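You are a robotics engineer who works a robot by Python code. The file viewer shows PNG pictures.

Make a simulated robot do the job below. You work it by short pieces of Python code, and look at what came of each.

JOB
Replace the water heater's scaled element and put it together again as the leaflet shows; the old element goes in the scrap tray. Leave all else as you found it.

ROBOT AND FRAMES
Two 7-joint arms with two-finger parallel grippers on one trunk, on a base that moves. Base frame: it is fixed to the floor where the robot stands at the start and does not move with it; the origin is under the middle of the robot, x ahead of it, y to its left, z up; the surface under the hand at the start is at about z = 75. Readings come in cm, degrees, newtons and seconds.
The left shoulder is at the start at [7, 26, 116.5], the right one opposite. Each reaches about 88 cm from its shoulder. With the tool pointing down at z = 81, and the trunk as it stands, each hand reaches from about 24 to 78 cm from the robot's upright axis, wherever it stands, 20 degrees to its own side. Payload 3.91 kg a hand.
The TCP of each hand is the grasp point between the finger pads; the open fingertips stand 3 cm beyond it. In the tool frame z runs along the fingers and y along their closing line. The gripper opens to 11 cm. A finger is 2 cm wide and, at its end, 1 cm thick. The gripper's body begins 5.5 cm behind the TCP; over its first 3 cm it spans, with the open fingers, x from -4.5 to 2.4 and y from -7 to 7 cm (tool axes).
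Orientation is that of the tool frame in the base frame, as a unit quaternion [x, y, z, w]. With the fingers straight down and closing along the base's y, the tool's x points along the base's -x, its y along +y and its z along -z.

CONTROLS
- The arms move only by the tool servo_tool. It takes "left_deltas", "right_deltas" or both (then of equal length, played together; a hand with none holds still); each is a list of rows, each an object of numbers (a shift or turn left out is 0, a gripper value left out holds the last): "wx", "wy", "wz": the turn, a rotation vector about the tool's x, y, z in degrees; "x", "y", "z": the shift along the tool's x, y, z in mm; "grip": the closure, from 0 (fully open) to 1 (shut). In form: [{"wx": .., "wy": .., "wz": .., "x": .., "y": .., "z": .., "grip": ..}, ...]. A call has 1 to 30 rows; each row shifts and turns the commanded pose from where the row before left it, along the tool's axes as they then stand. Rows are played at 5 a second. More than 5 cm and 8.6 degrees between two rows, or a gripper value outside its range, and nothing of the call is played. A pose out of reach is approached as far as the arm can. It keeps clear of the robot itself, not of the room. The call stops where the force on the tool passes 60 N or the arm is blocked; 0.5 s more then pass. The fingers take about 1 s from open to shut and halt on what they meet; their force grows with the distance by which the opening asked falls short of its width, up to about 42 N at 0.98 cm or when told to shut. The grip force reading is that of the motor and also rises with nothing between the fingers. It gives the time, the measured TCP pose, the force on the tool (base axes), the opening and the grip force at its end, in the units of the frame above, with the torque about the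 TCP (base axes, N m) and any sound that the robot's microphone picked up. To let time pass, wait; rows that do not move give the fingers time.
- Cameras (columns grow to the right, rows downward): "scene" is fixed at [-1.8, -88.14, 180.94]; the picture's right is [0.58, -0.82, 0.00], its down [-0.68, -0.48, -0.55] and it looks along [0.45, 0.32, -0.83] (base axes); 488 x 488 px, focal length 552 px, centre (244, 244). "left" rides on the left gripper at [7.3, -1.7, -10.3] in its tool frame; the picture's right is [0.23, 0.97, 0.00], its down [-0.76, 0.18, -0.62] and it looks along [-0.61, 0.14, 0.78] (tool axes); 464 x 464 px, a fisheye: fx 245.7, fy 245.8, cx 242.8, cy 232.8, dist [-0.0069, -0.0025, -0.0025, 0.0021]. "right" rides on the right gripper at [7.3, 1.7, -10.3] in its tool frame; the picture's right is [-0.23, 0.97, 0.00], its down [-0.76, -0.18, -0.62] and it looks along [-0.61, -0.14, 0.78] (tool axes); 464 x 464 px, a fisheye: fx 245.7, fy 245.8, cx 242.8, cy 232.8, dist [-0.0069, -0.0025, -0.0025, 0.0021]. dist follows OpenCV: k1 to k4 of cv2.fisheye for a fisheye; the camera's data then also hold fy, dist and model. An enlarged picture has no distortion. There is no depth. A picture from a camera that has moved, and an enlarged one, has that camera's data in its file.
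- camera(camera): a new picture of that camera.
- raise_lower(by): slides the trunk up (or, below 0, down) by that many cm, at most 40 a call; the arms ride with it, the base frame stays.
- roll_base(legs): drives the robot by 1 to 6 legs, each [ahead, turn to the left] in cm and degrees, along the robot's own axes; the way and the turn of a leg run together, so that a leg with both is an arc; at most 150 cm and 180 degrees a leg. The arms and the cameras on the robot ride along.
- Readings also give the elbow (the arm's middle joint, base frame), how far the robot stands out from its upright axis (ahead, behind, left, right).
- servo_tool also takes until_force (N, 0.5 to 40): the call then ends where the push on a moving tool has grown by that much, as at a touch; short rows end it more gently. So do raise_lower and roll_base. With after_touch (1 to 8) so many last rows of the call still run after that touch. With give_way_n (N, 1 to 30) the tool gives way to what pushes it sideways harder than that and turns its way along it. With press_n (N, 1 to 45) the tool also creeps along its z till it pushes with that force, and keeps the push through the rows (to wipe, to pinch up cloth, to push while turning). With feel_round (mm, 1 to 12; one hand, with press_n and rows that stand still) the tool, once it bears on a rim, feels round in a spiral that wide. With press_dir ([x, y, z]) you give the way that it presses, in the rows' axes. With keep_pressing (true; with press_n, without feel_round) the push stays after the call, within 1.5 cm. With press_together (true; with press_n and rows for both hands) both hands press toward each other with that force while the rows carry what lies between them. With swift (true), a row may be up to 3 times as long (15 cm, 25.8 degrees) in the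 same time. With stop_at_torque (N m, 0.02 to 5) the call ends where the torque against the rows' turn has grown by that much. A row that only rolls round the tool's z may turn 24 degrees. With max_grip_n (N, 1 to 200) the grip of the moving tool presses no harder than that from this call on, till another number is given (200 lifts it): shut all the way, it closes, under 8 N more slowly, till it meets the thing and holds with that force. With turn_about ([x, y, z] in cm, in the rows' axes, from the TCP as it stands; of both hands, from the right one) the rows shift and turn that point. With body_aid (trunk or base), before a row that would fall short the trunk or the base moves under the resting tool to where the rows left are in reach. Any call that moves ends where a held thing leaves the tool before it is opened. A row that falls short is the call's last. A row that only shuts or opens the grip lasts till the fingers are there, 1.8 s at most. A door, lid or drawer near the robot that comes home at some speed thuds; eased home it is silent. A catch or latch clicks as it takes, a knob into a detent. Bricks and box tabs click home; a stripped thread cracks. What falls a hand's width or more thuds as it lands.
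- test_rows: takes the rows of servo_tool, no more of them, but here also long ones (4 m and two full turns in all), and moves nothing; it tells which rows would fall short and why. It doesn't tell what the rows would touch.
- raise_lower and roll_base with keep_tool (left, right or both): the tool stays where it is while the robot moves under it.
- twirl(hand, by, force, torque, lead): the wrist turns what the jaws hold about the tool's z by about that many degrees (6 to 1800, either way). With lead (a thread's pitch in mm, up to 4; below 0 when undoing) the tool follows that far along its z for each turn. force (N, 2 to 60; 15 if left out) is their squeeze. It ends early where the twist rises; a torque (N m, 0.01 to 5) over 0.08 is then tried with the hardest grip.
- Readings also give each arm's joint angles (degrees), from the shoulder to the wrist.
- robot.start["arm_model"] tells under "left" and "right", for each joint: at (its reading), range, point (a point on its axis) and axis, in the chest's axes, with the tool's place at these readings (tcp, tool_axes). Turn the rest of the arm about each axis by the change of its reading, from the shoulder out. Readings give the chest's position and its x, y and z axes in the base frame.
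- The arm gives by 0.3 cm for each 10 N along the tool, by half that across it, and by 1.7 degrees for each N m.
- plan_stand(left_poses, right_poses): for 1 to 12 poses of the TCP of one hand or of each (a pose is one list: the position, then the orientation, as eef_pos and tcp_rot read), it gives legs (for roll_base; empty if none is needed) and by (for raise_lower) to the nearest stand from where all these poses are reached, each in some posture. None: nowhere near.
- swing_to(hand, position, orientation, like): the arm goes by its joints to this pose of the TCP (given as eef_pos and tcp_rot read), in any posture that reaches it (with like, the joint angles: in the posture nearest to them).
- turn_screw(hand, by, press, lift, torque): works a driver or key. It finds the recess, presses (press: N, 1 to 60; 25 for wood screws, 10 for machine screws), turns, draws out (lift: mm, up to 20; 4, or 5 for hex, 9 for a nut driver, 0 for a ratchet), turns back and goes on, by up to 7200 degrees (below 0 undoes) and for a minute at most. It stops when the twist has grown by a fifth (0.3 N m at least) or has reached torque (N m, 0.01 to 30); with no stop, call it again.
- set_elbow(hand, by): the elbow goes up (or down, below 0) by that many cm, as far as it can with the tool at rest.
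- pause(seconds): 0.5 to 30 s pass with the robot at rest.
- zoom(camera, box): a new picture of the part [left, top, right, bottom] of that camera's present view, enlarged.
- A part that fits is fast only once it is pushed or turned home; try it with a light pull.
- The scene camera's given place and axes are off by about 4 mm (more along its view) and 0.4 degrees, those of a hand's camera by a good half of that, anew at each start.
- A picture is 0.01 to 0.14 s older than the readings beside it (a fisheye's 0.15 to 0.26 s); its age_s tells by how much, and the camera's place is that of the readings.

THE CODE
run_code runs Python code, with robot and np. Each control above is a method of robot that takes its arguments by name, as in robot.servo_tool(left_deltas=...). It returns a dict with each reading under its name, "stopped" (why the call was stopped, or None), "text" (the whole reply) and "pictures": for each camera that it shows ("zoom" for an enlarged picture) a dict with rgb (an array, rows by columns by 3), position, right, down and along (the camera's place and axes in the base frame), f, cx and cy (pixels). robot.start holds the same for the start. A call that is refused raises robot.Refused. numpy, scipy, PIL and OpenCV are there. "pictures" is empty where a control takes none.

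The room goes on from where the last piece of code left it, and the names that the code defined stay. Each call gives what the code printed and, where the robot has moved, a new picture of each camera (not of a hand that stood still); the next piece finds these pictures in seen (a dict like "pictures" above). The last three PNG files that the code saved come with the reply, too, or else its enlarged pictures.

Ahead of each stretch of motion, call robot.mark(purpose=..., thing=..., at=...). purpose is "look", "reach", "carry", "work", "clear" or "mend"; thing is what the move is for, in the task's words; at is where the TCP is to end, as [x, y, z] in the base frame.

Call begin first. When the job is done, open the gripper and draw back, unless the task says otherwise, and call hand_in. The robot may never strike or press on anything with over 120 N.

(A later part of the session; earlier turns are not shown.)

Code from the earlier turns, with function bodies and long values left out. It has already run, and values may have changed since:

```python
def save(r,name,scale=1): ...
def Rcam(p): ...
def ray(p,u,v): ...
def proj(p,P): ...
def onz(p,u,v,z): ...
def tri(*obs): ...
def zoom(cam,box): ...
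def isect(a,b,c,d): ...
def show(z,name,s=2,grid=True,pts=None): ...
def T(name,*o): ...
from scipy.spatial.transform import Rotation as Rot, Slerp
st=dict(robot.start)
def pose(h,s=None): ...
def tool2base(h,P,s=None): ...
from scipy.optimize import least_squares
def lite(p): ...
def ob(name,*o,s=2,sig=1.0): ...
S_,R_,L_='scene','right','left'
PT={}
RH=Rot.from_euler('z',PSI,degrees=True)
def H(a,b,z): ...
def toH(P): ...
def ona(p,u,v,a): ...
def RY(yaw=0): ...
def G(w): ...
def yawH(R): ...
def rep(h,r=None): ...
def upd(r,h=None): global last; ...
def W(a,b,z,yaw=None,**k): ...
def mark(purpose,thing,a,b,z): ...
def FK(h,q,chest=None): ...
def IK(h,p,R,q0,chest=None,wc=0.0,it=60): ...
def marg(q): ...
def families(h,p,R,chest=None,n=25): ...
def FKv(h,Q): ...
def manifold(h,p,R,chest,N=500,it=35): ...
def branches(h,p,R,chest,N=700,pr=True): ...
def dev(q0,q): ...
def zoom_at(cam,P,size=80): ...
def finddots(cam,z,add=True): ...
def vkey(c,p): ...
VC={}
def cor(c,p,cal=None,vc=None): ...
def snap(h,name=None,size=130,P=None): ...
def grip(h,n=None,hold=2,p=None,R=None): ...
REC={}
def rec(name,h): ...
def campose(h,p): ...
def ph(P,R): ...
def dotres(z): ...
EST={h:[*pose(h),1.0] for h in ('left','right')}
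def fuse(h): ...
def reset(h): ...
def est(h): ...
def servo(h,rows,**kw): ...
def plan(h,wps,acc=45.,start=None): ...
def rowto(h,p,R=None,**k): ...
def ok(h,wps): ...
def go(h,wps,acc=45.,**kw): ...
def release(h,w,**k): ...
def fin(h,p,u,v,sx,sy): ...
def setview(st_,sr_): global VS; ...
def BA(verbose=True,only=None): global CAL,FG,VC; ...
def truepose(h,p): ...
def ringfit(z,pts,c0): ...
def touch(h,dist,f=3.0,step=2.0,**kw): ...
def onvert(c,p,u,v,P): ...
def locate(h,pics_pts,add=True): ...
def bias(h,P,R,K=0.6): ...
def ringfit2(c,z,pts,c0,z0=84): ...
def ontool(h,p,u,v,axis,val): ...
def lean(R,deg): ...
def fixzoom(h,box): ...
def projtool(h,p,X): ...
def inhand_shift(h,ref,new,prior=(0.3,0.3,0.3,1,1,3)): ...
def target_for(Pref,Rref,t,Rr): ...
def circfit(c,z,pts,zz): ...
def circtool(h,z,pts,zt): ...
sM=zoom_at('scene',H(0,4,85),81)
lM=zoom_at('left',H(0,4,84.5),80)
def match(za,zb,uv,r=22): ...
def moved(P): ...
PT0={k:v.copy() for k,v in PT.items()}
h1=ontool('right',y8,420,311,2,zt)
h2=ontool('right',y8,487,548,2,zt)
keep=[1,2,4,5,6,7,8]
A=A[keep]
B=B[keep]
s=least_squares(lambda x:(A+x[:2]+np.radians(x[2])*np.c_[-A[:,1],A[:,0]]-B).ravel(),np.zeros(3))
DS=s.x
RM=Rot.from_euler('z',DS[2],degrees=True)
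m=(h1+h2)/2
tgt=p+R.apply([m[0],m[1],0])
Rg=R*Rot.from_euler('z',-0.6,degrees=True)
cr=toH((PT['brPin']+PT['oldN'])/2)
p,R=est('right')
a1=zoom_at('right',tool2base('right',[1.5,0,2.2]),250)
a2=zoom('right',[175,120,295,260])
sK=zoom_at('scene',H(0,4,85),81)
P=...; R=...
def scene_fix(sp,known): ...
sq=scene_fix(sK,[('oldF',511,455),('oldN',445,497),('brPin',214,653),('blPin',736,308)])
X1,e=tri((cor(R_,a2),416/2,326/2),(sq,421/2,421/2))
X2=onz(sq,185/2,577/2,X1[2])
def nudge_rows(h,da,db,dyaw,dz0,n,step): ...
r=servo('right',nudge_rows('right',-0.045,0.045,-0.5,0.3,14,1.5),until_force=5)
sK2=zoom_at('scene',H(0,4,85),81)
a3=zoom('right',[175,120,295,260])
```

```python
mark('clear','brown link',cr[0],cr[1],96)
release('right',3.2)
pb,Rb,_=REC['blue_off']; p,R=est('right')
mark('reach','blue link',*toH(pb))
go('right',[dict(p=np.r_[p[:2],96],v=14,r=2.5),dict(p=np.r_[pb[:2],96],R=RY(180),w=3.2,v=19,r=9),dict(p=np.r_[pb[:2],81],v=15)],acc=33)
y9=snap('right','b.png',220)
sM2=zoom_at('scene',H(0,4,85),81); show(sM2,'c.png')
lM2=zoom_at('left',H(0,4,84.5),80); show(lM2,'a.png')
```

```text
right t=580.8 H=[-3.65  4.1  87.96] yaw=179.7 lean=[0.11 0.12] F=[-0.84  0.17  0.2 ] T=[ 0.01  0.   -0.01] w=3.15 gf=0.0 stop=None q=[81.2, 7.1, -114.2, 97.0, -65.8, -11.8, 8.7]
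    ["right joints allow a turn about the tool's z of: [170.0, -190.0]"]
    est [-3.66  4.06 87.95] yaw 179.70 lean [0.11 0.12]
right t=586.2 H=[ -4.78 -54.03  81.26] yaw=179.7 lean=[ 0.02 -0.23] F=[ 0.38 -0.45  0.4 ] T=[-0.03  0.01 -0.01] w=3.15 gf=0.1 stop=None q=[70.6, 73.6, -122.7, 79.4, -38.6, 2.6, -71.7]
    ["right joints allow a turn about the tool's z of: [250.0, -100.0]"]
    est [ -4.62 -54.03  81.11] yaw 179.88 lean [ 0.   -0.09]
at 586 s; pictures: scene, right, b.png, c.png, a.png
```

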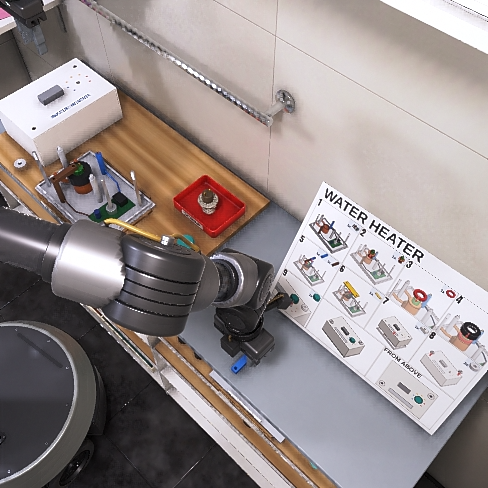

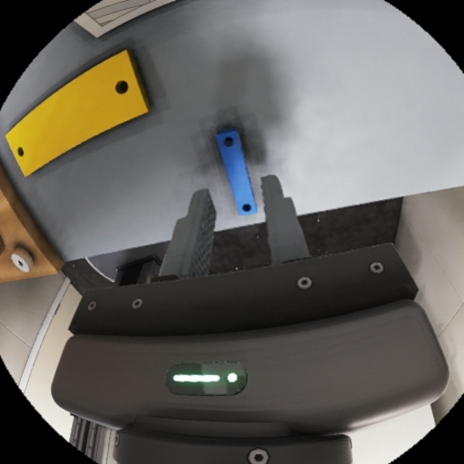

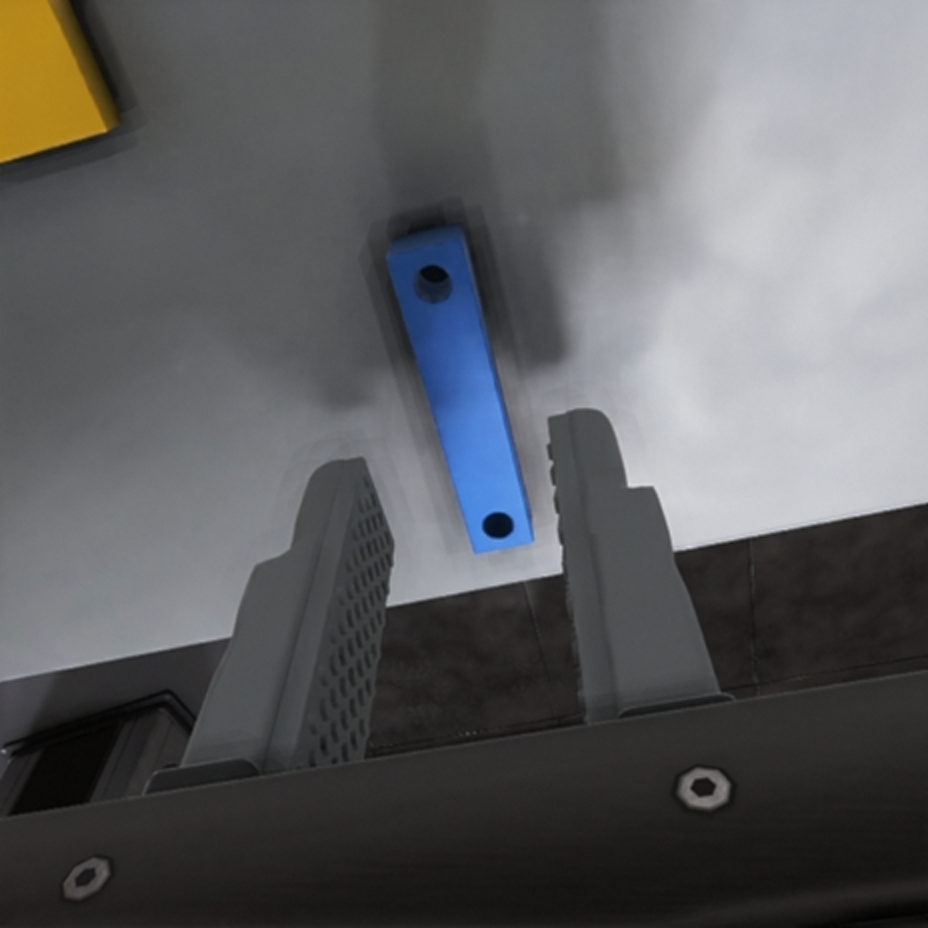

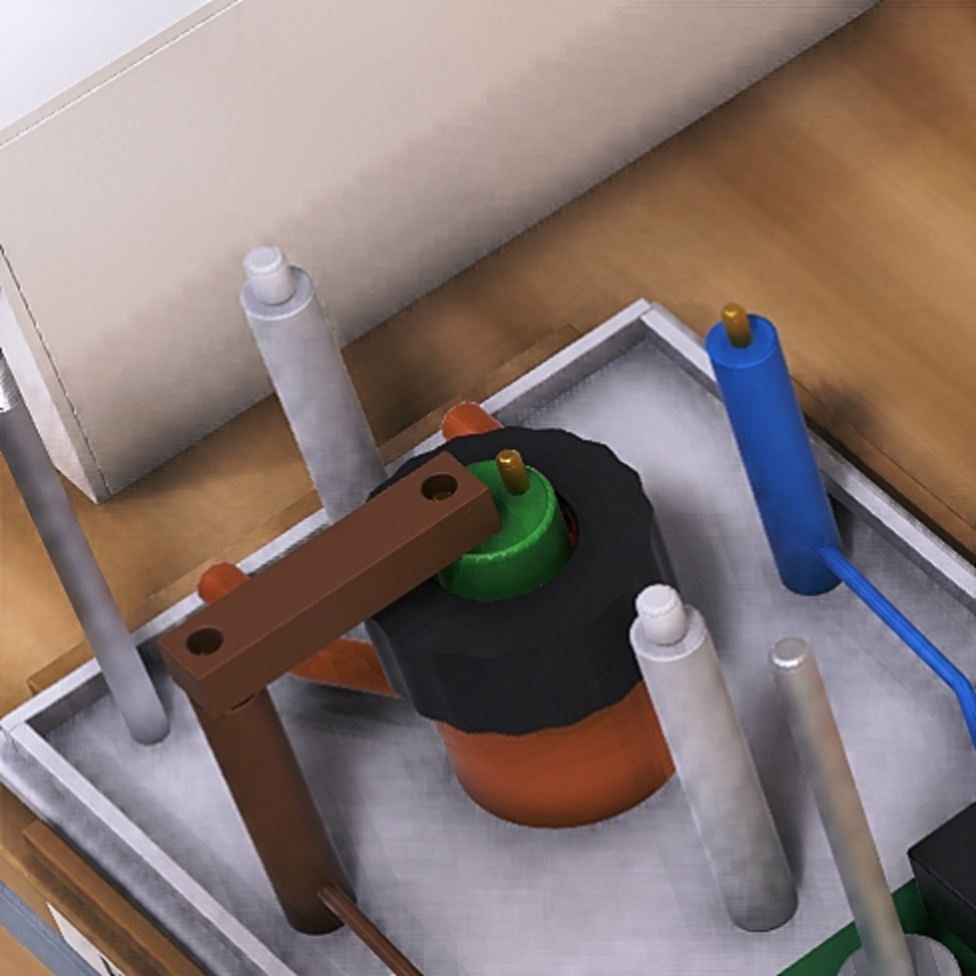

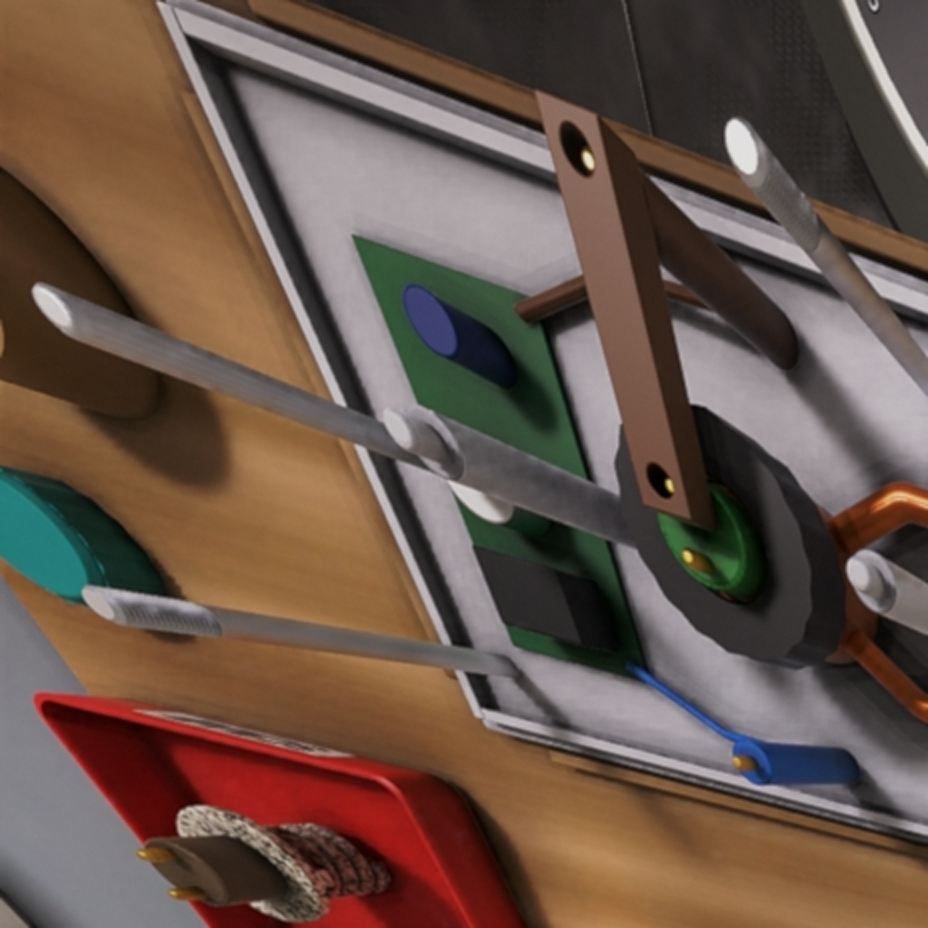

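```python
def remap(items):
    global DS,RM
    A=[];B=[]
    for c,za,zb,n,a,r in items:
        b=match(za,zb,a,r=r); q=cor(c,za,vc={}); A.append(toH(onz(q,a[0]/2,a[1]/2,PT[n][2]))); B.append(toH(onz(q,b[0]/2,b[1]/2,PT[n][2]))); print(n,b,B[-1]-A[-1])
    A=np.array(A)[:,:2];B=np.array(B)[:,:2]
    s=least_squares(lambda x:(A+x[:2]+np.radians(x[2])*np.c_[-A[:,1],A[:,0]]-B).ravel(),np.zeros(3),loss='cauchy',f_scale=0.02); DS=DS+s.x; print(s.x,'total',DS)
    for k in PT:
        if k not in ('pinN','pinF','boardFR'): PT[k]=moved(PT0[k])
    RM=Rot.from_euler('z',DS[2],degrees=True)
remap([(S_,sM,sM2,'pegL',(267,257),13),(S_,sM,sM2,'pegR',(661,598),16),(S_,sM,sM2,'blPin',(736,312),14),(S_,sM,sM2,'shaft',(790,651),16),(L_,lM,lM2,'studL',(742,150),16),(L_,lM,lM2,'studR',(100,606),16),(L_,lM,lM2,'shaft',(53,309),16)])
zt=est('right')[0][2]-76.1
h1=ontool('right',y9,433,284,2,zt); h2=ontool('right',y9,497,525,2,zt); ang=np.degrees(np.arctan2(*(h1-h2)[[1,0]])); print(h1,h2,np.linalg.norm(h1-h2),ang)
p,R=est('right'); m=(h1+h2)/2; tgt=p+R.apply([m[0],m[1],0]); tgt[2]=78.12; Rg=R*Rot.from_euler('z',ang,degrees=True)
r=go('right',[dict(p=tgt+[0,0,1.6],R=Rg,v=4,r=0.3),dict(p=tgt,v=3)],until_force=5)
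assert r['stopped'] is None
grip('right',n=200)
assert 1.1<st['right_gripper_width']<1.4
cb=toH((PT['blPin']+PT['oldF'])/2); print(cb)
mark('carry','blue link',cb[0],cb[1],87.8)
p,R=est('right')
go('right',[dict(p=np.r_[p[:2],96],v=16,r=9),W(cb[0],cb[1],96,179.7,v=19,r=2.5),W(cb[0],cb[1],89.6,v=7)],acc=33)
a1=zoom_at('right',tool2base('right',[0.5,0,2.2]),250); show(cor(R_,a1),'a.png',pts=[PT[n] for n in ('pegL','pegR','shaft','blPin','studR')])
a2=zoom('right',[175,120,295,260]); show(a2,'b.png')
sK=zoom_at('scene',H(0,4,85),81); show(sK,'c.png')
```

```text
pegL (263.0, 259.0) [-0.08  0.01  0.  ]
pegR (658.0, 599.5) [-0.06  0.01  0.  ]
blPin (733.0, 313.0) [-0.06  0.02 -0.  ]
shaft (788.0, 652.5) [-0.05 -0.    0.  ]
studL (740.0, 144.0) [-0.06 -0.02  0.  ]
studR (100.0, 605.0) [-0.02  0.02  0.  ]
shaft (51.5, 306.5) [-0.03 -0.    0.  ]
[-0.05  0.    0.14] total [-0.13 -0.11 -0.  ]
[3.   0.07 5.01] [-2.26  0.1   5.01] 5.257555199616888 -0.32247164642844234
right t=587.9 H=[ -4.34 -54.21  78.28] yaw=-179.6 lean=[-0.09 -0.35] F=[-0.51 -0.59 -0.2 ] T=[ 0.03  0.   -0.01] w=3.15 gf=0.1 stop=None q=[65.4, 69.4, -122.8, 73.4, -34.0, 5.2, -71.6]
    ["right joints allow a turn about the tool's z of: [260.0, -110.0]"]
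    est [ -4.28 -54.15  78.18] yaw -179.74 lean [-0.03 -0.19]
right t=588.8 H=[ -4.55 -54.26  78.17] yaw=-179.6 lean=[-0.09 -0.35] F=[-0.26 -0.24 -0.4 ] T=[-0.03  0.02  0.02] w=1.27 gf=41.6 stop=None q=[65.5, 69.6, -122.8, 73.4, -34.1, 5.2, -71.7]
    ["right joints allow a turn about the tool's z of: [260.0, -110.0]"]
    est [ -4.37 -54.19  78.17] yaw -179.70 lean [-0.05 -0.24]
[ 3.25  3.96 85.43]
right t=594.6 H=[ 3.47  4.06 89.76] yaw=179.6 lean=[ 0.13 -0.22] F=[-0.47 -0.88  0.4 ] T=[0. 0. 0.] w=1.27 gf=42.3 stop=None q=[82.6, 7.6, -111.1, 83.6, -67.4, -5.2, -4.2]
    ["right joints allow a turn about the tool's z of: [180.0, -180.0]"]
    est [ 3.32  3.99 89.65] yaw 179.66 lean [ 0.04 -0.07]
at 595 s; pictures: scene, right, a.png, b.png, c.png
```

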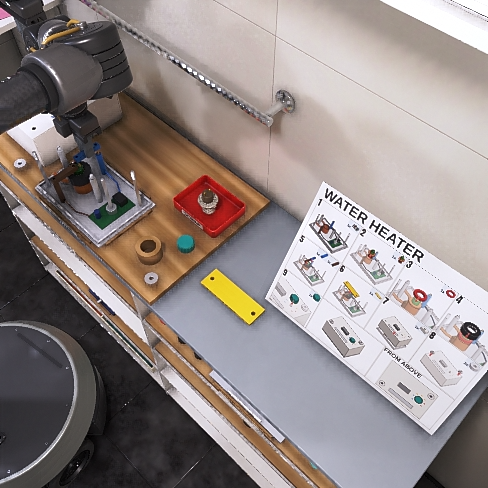

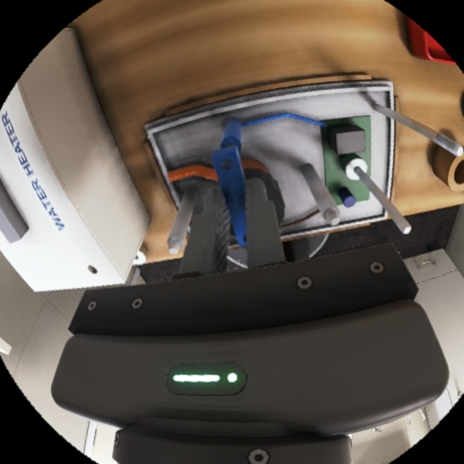

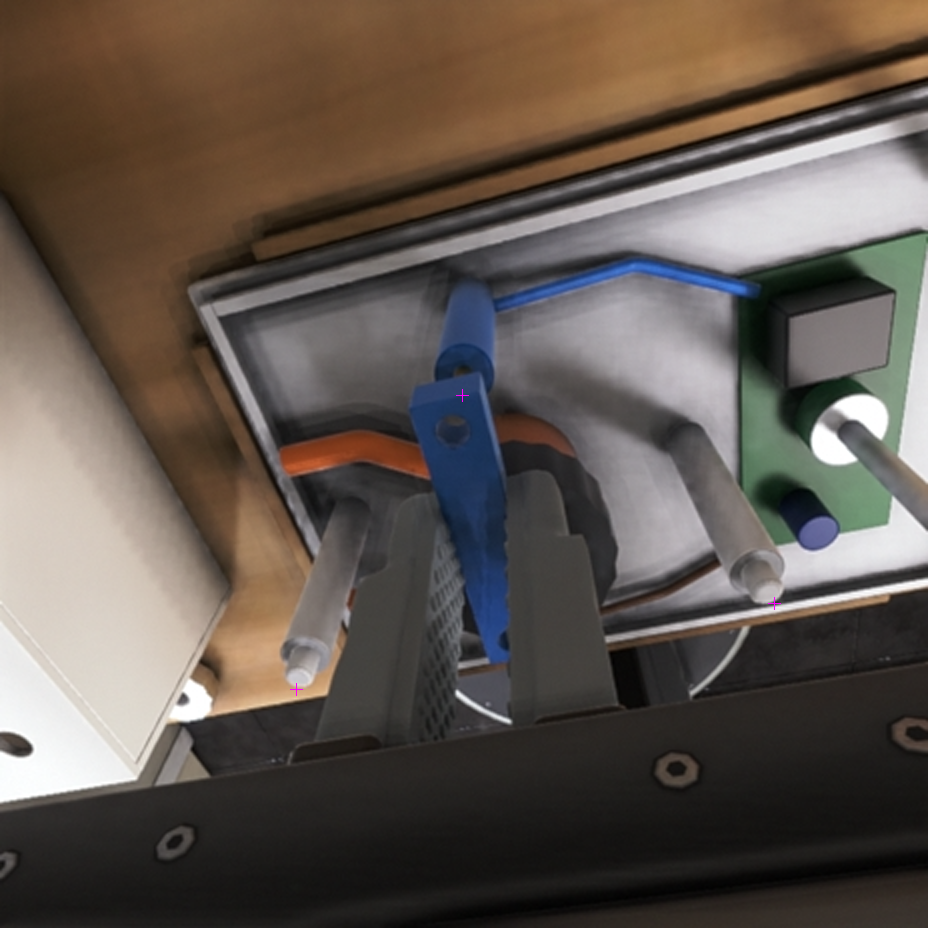

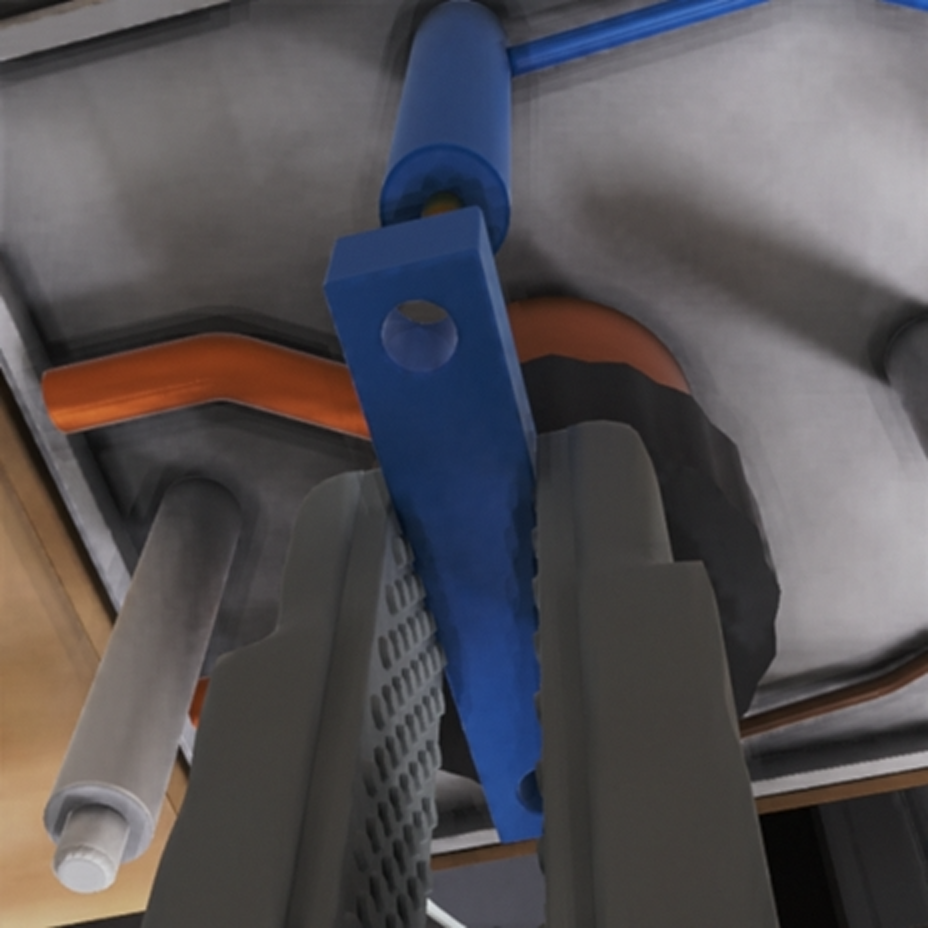

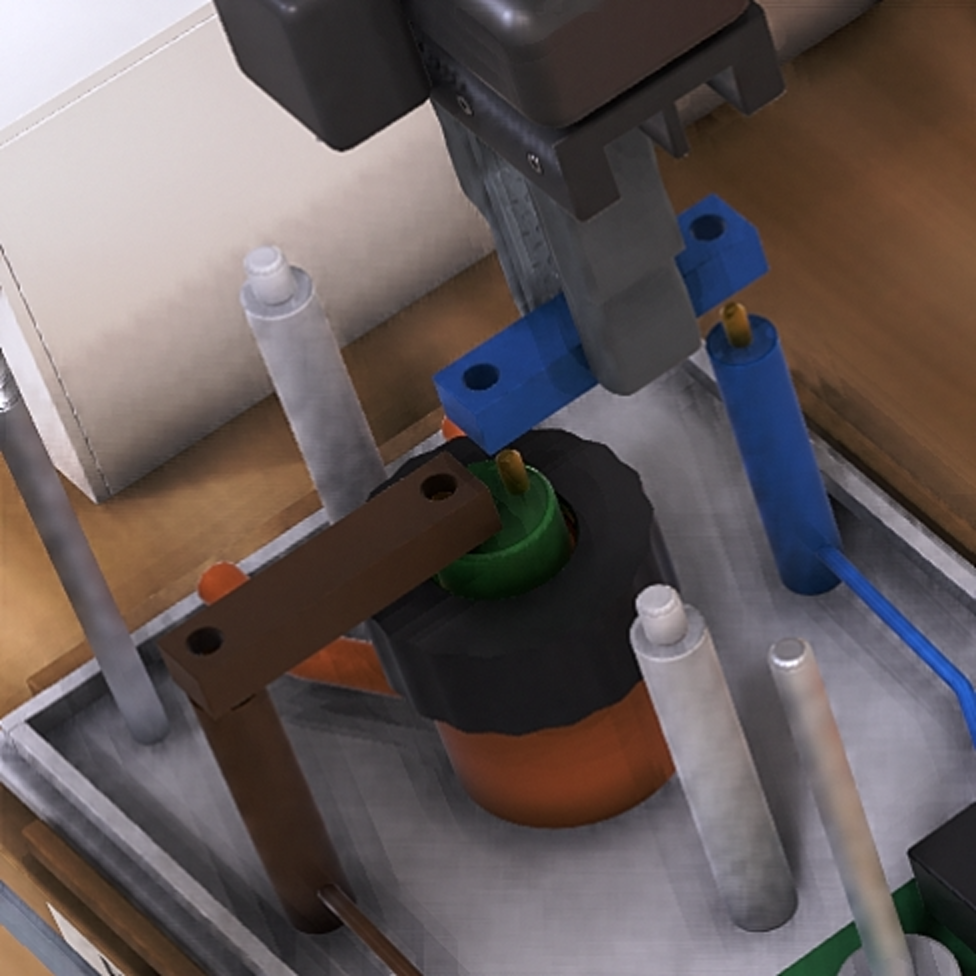

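```python
print({k:np.round(toH(v),2).tolist() for k,v in PT.items()})
```

```text
{'blue1': [-1.99, -4.68, 87.71], 'blue2': [0.04, -4.13, 87.7], 'boardFR': [28.28, -30.83, 76.97], 'cFL': [8.24, 12.46, 87.69], 'cFR': [8.21, -12.54, 87.69], 'cNL': [-8.73, 12.36, 87.68], 'cNR': [-8.72, -12.58, 87.69], 'hFL': [0.95, 3.86, 89.4], 'hFR': [0.97, -1.99, 89.35], 'hNL': [-1.51, 3.83, 89.36], 'hNR': [-1.49, -1.97, 89.35], 'knobtop': [-0.31, -7.09, 89.72], 'or1': [1.93, -5.09, 87.7], 'or2': [2.69, -7.05, 87.7], 'or3': [1.94, -9.02, 87.7], 'pinF': [-0.85, -21.97, 84.6], 'pinN': [-2.37, -21.96, 84.59], 'red1': [0.06, -9.99, 87.7], 'red2': [-1.99, -9.44, 87.7], 'studL': [-6.02, 10.08, 89.66], 'studR': [5.57, -10.26, 89.66], 'blC1': [6.53, 3.26, 85.79], 'blC2': [6.54, 4.57, 85.79], 'blH': [5.89, 3.94, 85.8], 'brC1': [-6.88, 3.27, 85.78], 'brC2': [-6.86, 4.59, 85.79], 'brH': [-6.28, 3.95, 85.8], 'pegL': [-0.18, 10.11, 86.93], 'pegR': [-0.19, -2.26, 86.93], 'shaft': [-0.26, -7.08, 89.27], 'yFL': [2.22, 11.28, 86.79], 'yFR': [2.2, -3.43, 86.79], 'yNL': [-2.53, 11.27, 86.79], 'yNR': [-2.52, -3.46, 86.78], 'blI': [0.57, 3.95, 85.8], 'brI': [-0.94, 3.95, 85.79], 'blPin': [5.92, 3.96, 85.43], 'oldF': [0.58, 3.96, 85.42], 'brPin': [-6.28, 3.93, 85.42], 'oldN': [-0.95, 3.94, 85.45]}
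at 595 s; pictures: none, as the robot has not moved
```

```python
print(VC.keys())
show(a1,'a1.png',pts=[PT['pegL'],PT['pegR']]); show(a2,'a2.png',pts=[PT['pegL'],PT['oldF'],PT['blPin']]); show(sK,'sK.png',pts=[PT[k] for k in ('oldF','blPin','pegL','pegR','shaft')])
print(ph(*est('right')),ph(*pose('right')))
```

```text
dict_keys([('left', np.float64(35.64), np.float64(1.78), np.float64(101.84), np.float64(0.2797), np.float64(0.9601), np.float64(0.0078)), ('left', np.float64(42.15), np.float64(7.05), np.float64(101.36), np.float64(0.9978), np.float64(0.0664), np.float64(0.0025)), ('left', np.float64(42.4), np.float64(7.07), np.float64(103.78), np.float64(0.9977), np.float64(0.0683), np.float64(0.0001)), ('left', np.float64(52.69), np.float64(11.6), np.float64(114.66), np.float64(-0.0648), np.float64(0.9979), np.float64(-0.0076)), ('left', np.float64(52.7), np.float64(11.6), np.float64(114.66), np.float64(-0.0648), np.float64(0.9979), np.float64(-0.0076)), ('left', np.float64(52.7), np.float64(11.61), np.float64(114.65), np.float64(-0.0652), np.float64(0.9979), np.float64(-0.008)), ('left', np.float64(53.34), np.float64(13.31), np.float64(123.25), np.float64(-0.227), np.float64(0.9739), np.float64(0.0005)), ('right', np.float64(36.81), np.float64(-27.21), np.float64(131.13), np.float64(0.227), np.float64(0.9739), np.float64(0.0003)), ('right', np.float64(37.68), np.float64(-21.89), np.float64(137.67), np.float64(0.2964), np.float64(0.955), np.float64(0.0061)), ('right', np.float64(39.73), np.float64(-30.6), np.float64(90.7), np.float64(0.9248), np.float64(-0.3806), np.float64(-0.0053)), ('right', np.float64(43.12), np.float64(-25.17), np.float64(109.06), np.float64(-0.9254), np.float64(0.3789), np.float64(0.0027)), ('right', np.float64(43.12), np.float64(-24.95), np.float64(105.17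), np.float64(-0.9269), np.float64(0.3752), np.float64(-0.0004)), ('right', np.float64(43.2), np.float64(-25.14), np.float64(101.4), np.float64(-0.9267), np.float64(0.3757), np.float64(-0.0043)), ('right', np.float64(43.2), np.float64(-24.97), np.float64(101.21), np.float64(-0.9261), np.float64(0.3773), np.float64(0.0019)), ('right', np.float64(48.42), np.float64(-29.03), np.float64(101.4), np.float64(-0.9264), np.float64(0.3765), np.float64(0.0014)), ('right', np.float64(48.44), np.float64(-29.19), np.float64(103.74), np.float64(-0.9266), np.float64(0.376), np.float64(0.0004)), ('right', np.float64(50.39), np.float64(-0.58), np.float64(105.12), np.float64(0.9241), np.float64(-0.3821), np.float64(0.0046)), ('right', np.float64(51.42), np.float64(-9.47), np.float64(101.98), np.float64(-0.3777), np.float64(-0.926), np.float64(0.0057)), ('right', np.float64(53.97), np.float64(-15.3), np.float64(101.57), np.float64(0.9235), np.float64(-0.3836), np.float64(0.0033)), ('right', np.float64(57.63), np.float64(-10.51), np.float64(102.0), np.float64(-0.3754), np.float64(-0.9268), np.float64(-0.0003)), ('right', np.float64(54.65), np.float64(-10.09), np.float64(100.95), np.float64(-0.3804), np.float64(-0.9248), np.float64(-0.0009)), ('right', np.float64(42.14), np.float64(-2.15), np.float64(96.64), np.float64(0.6747), np.float64(0.738), np.float64(0.0017)), ('right', np.float64(50.6), np.float64(-0.13), np.float64(99.18), np.float64(0.9256), np.float64(-0.3784), np.float64(-0.0004)), ('right', np.float64(50.6), np.float64(0.02), np.float64(95.79), np.float64(0.927), np.float64(-0.375), np.float64(0.0017)), ('right', np.float64(50.68), np.float64(-0.36), np.float64(99.91), np.float64(0.9259), np.float64(-0.3778), np.float64(0.0048)), ('right', np.float64(50.48), np.float64(-0.16), np.float64(96.22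), np.float64(0.925), np.float64(-0.38), np.float64(-0.0005)), ('right', np.float64(44.92), np.float64(-25.65), np.float64(98.98), np.float64(0.9251), np.float64(-0.3796), np.float64(0.0024)), ('right', np.float64(50.39), np.float64(-0.22), np.float64(101.44), np.float64(0.9253), np.float64(-0.3791), np.float64(0.0023)), ('right', np.float64(50.58), np.float64(-0.22), np.float64(97.2), np.float64(0.9219), np.float64(-0.3875), np.float64(-0.0056)), ('right', np.float64(50.67), np.float64(-0.25), np.float64(96.19), np.float64(0.9223), np.float64(-0.3864), np.float64(-0.0018)), ('right', np.float64(50.75), np.float64(-0.35), np.float64(100.08), np.float64(0.9242), np.float64(-0.382), np.float64(-0.0045)), ('right', np.float64(50.53), np.float64(-0.2), np.float64(95.71), np.float64(0.9267), np.float64(-0.3756), np.float64(-0.0026)), ('right', np.float64(50.36), np.float64(-0.09), np.float64(100.72), np.float64(0.9288), np.float64(-0.3706), np.float64(0.0005)), ('right', np.float64(51.24), np.float64(-9.59), np.float64(100.08), np.float64(-0.3735), np.float64(-0.9276), np.float64(-0.0013))])
[ 3.32  3.99 89.65] yaw 179.66 lean [ 0.04 -0.07] [ 3.47  4.06 89.76] yaw 179.58 lean [ 0.13 -0.22]
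at 595 s; pictures: a1.png, a2.png, sK.png
```

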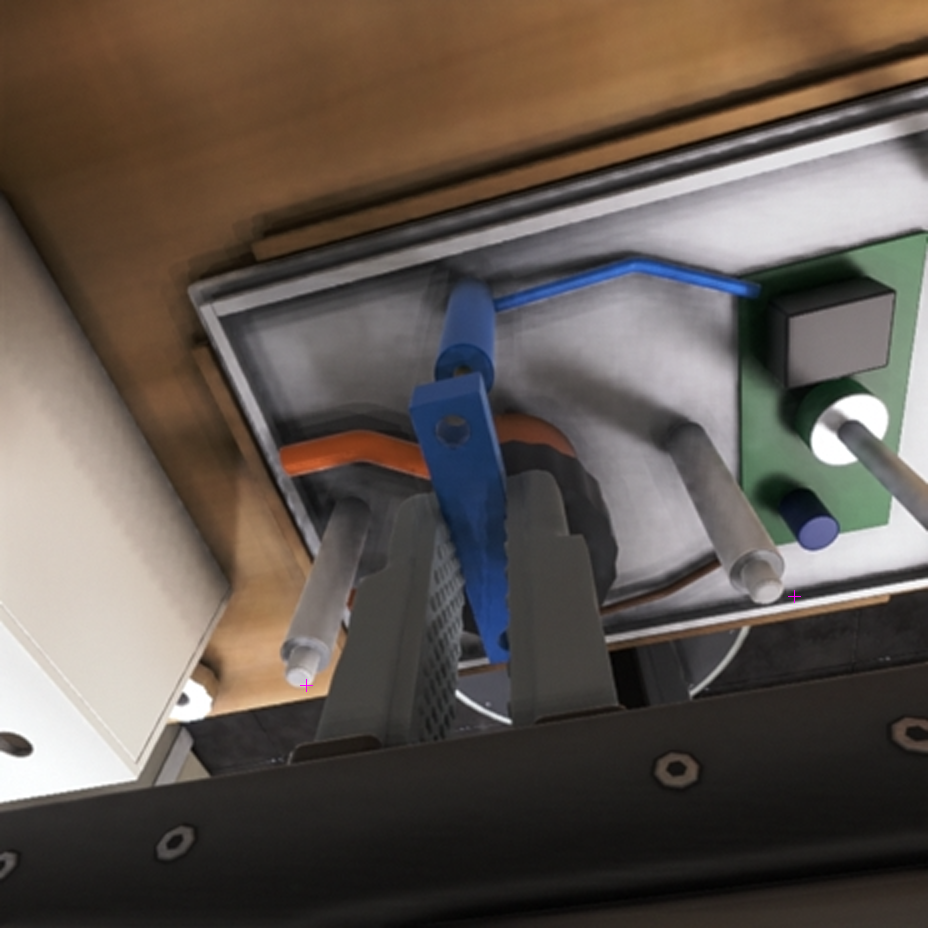

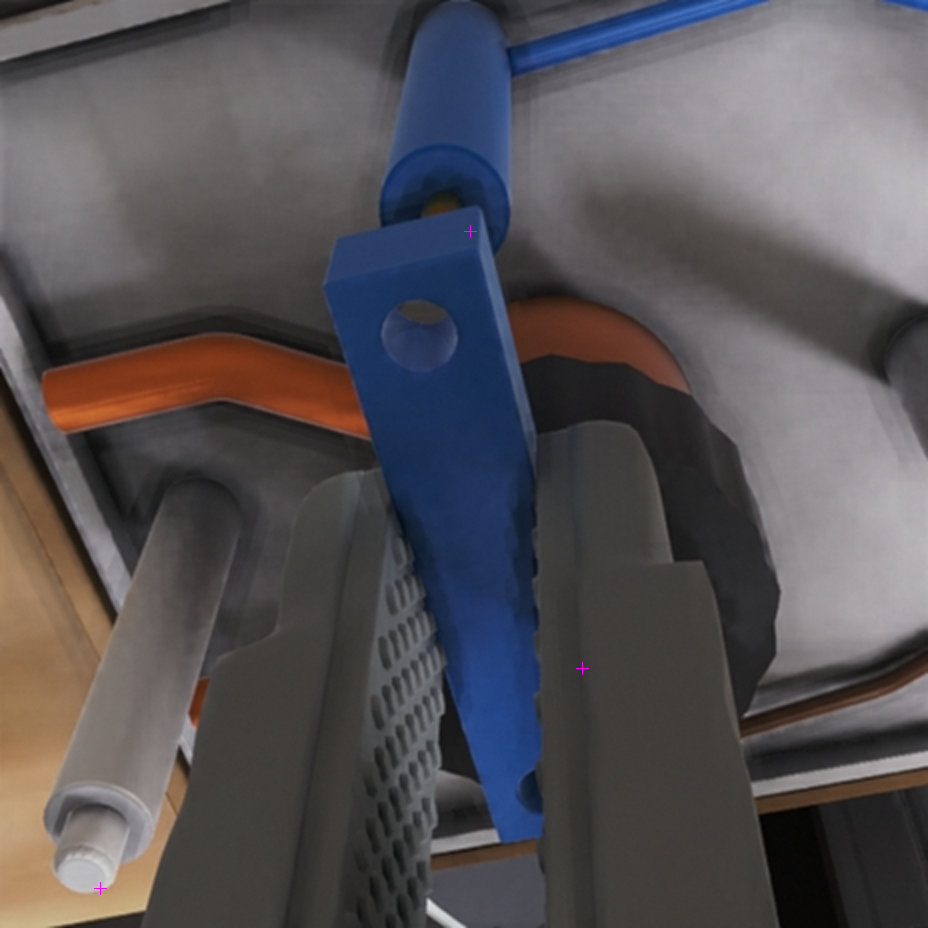

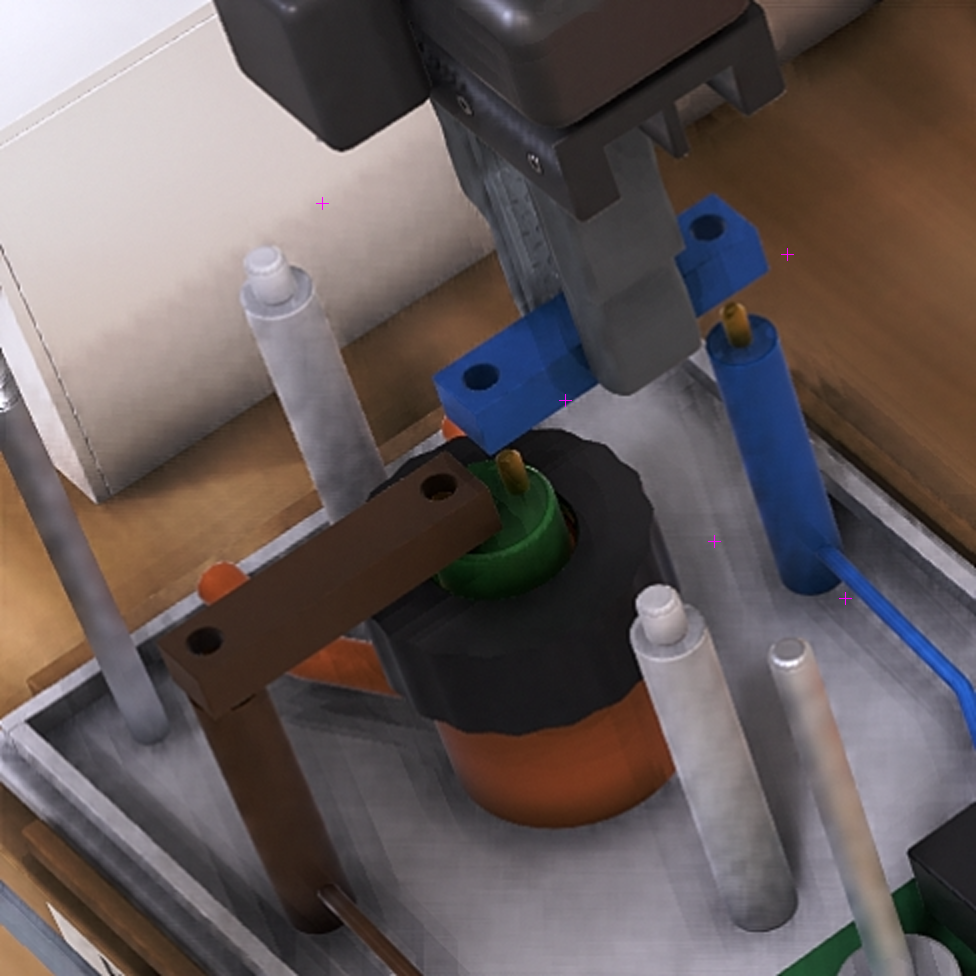

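```python
P,R=locate('right',[(a1,'pegL',298,679),(a1,'pegR',765,592),(a2,'pegL',83,871)])
q=scene_fix(sK,[('oldF',508,457),('blPin',733,310),('pegL',263,259),('pegR',658,600),('shaft',788,653)])
qa=cor('right',a2)
Xo,e1=tri((q,707/2,227/2),(qa,419/2,336/2)); Xi,e2=tri((q,480/2,376/2),(qa,541/2,791/2))
print(toH(Xo),e1,toH(Xi),e2)
for zt in (87.5,87.6,87.7):
    print(zt,'scene',toH(onz(q,707/2,227/2,zt)),toH(onz(q,480/2,376/2,zt)),'hand',toH(onz(qa,419/2,336/2,zt)),toH(onz(qa,541/2,791/2,zt)))
print('pins by scene',toH(onz(q,508/2,457/2,85.42)),toH(onz(q,733/2,310/2,85.43)))
print('in tool',ontool('right',a2,419,336,2,2.08),ontool('right',a2,541,791,2,2.08))
show(cor('right',a2),'a2.png',pts=[PT['pegL'],PT['oldF'],PT['blPin'],PT['blPin']-[0,0,0.8]])
```

```text
true [ 3.37  4.05 90.04] yaw 179.70 lean [ 0.07 -0.3 ] res [-0.2 -0.7  1.9  0.2 -0.8  0.8] | est [ 3.32  3.99 89.65] yaw 179.66 lean [ 0.04 -0.07]
scene nudge [-0.01 -0.57] [array([-0.2,  0.1]), array([0.7, 0.4]), array([-0.4, -0.2]), array([0.4, 0.8]), array([-0.4, -1.2])]
[ 5.9   4.01 87.7 ] [0.06, 0.06] [ 0.55  4.05 87.73] [0.12, 0.12]
87.5 scene [ 6.02  4.13 87.5 ] [ 0.67  4.12 87.5 ] hand [ 5.77  4.09 87.5 ] [ 0.26  4.18 87.5 ]
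87.6 scene [ 5.98  4.04 87.6 ] [ 0.63  4.02 87.6 ] hand [ 5.81  4.07 87.6 ] [ 0.34  4.16 87.6 ]
87.7 scene [ 5.94  3.95 87.7 ] [ 0.59  3.93 87.7 ] hand [ 5.85  4.05 87.7 ] [ 0.42  4.15 87.7 ]
pins by scene [ 0.58  3.98 85.42] [ 5.93  3.94 85.43]
in tool [2.59 0.02 2.08] [-2.74 -0.05  2.08]
at 595 s; pictures: a2.png
```

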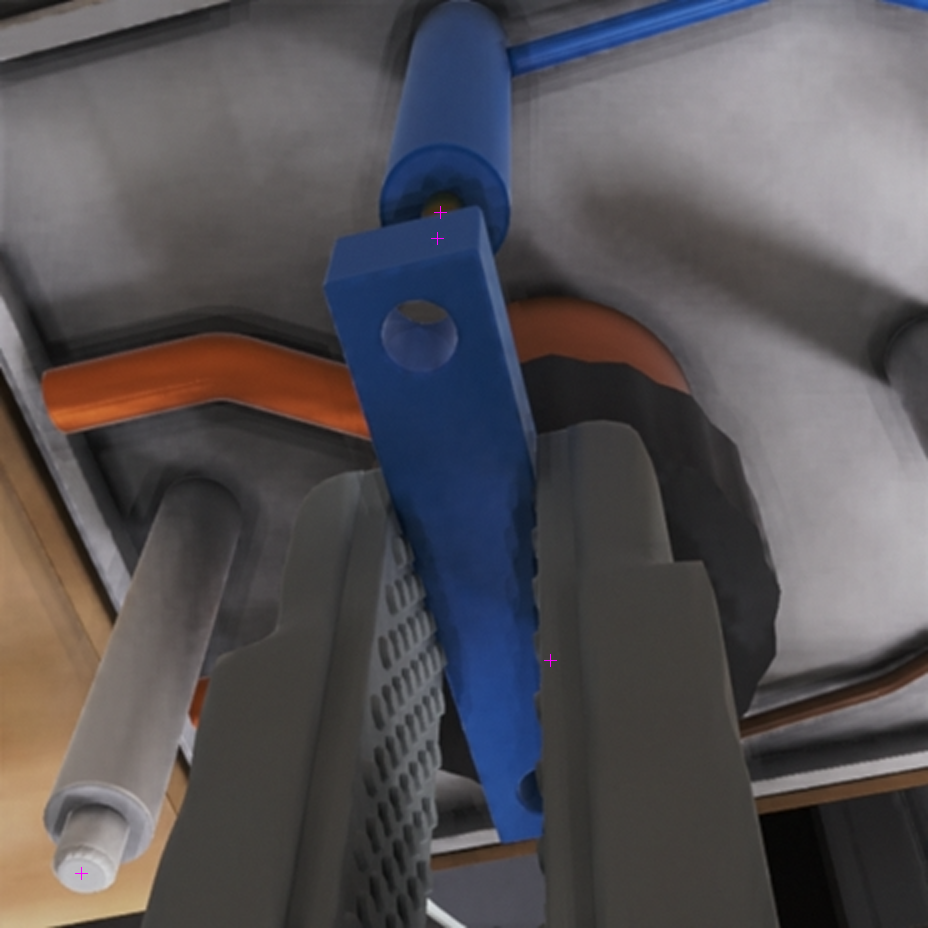

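```python
mark('work','blue link',3.33,3.95,87.85)
r=servo('right',nudge_rows('right',0.02,-0.04,0.25,0.3,14,1.5),until_force=5)
print(r['text'][-400:])
z=snap('right','a.png',130); s=zoom_at('scene',H(1,4,86),60); show(s,'s.png')
```

```text
right t=597.8 H=[ 3.49  4.05 87.89] yaw=179.7 lean=[ 0.01 -0.11] F=[-1.11 -1.29 -0.6 ] T=[-0.05  0.11 -0.02] w=1.27 gf=42.2 stop=stopped in row 14 (right hand): the force on the tool changed by as much as was asked; the commanded pose now lies on the row's line, as far along as the tool got q=[80.7, 7.1, -112.0, 81.4, -66.1, -5.8, -5.7]
    ["right joints allow a turn about the tool's z of: [180.0, -180.0]", 'heard: snap', "stopped in row 14 (right hand): the force on the tool changed by as much as was asked; the commanded pose now lies on the row's line, as far along as the tool got"]
    est [ 3.49  4.05 87.89] yaw 179.70 lean [ 0.01 -0.11]
el left (down, up): [-82.7, 11.3]
robot x, y, heading: [0.1, 0.02, -0.1]
stands out: [65.2, 28.4, 37.3, 35.3]
chest position: [-0.12, 0.01, 131.71]
chest axes: [[1.0, 0.0, 0.0001], [0.0, 1.0, 0.0001], [-0.0001, -0.0001, 1.0]]
heard: snap
stopped in row 14 (right hand): the force on the tool changed by as much as was asked; the commanded pose now lies on the row's line, as far along as the tool got
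at 598 s; pictures: scene, right, a.png, s.png
```

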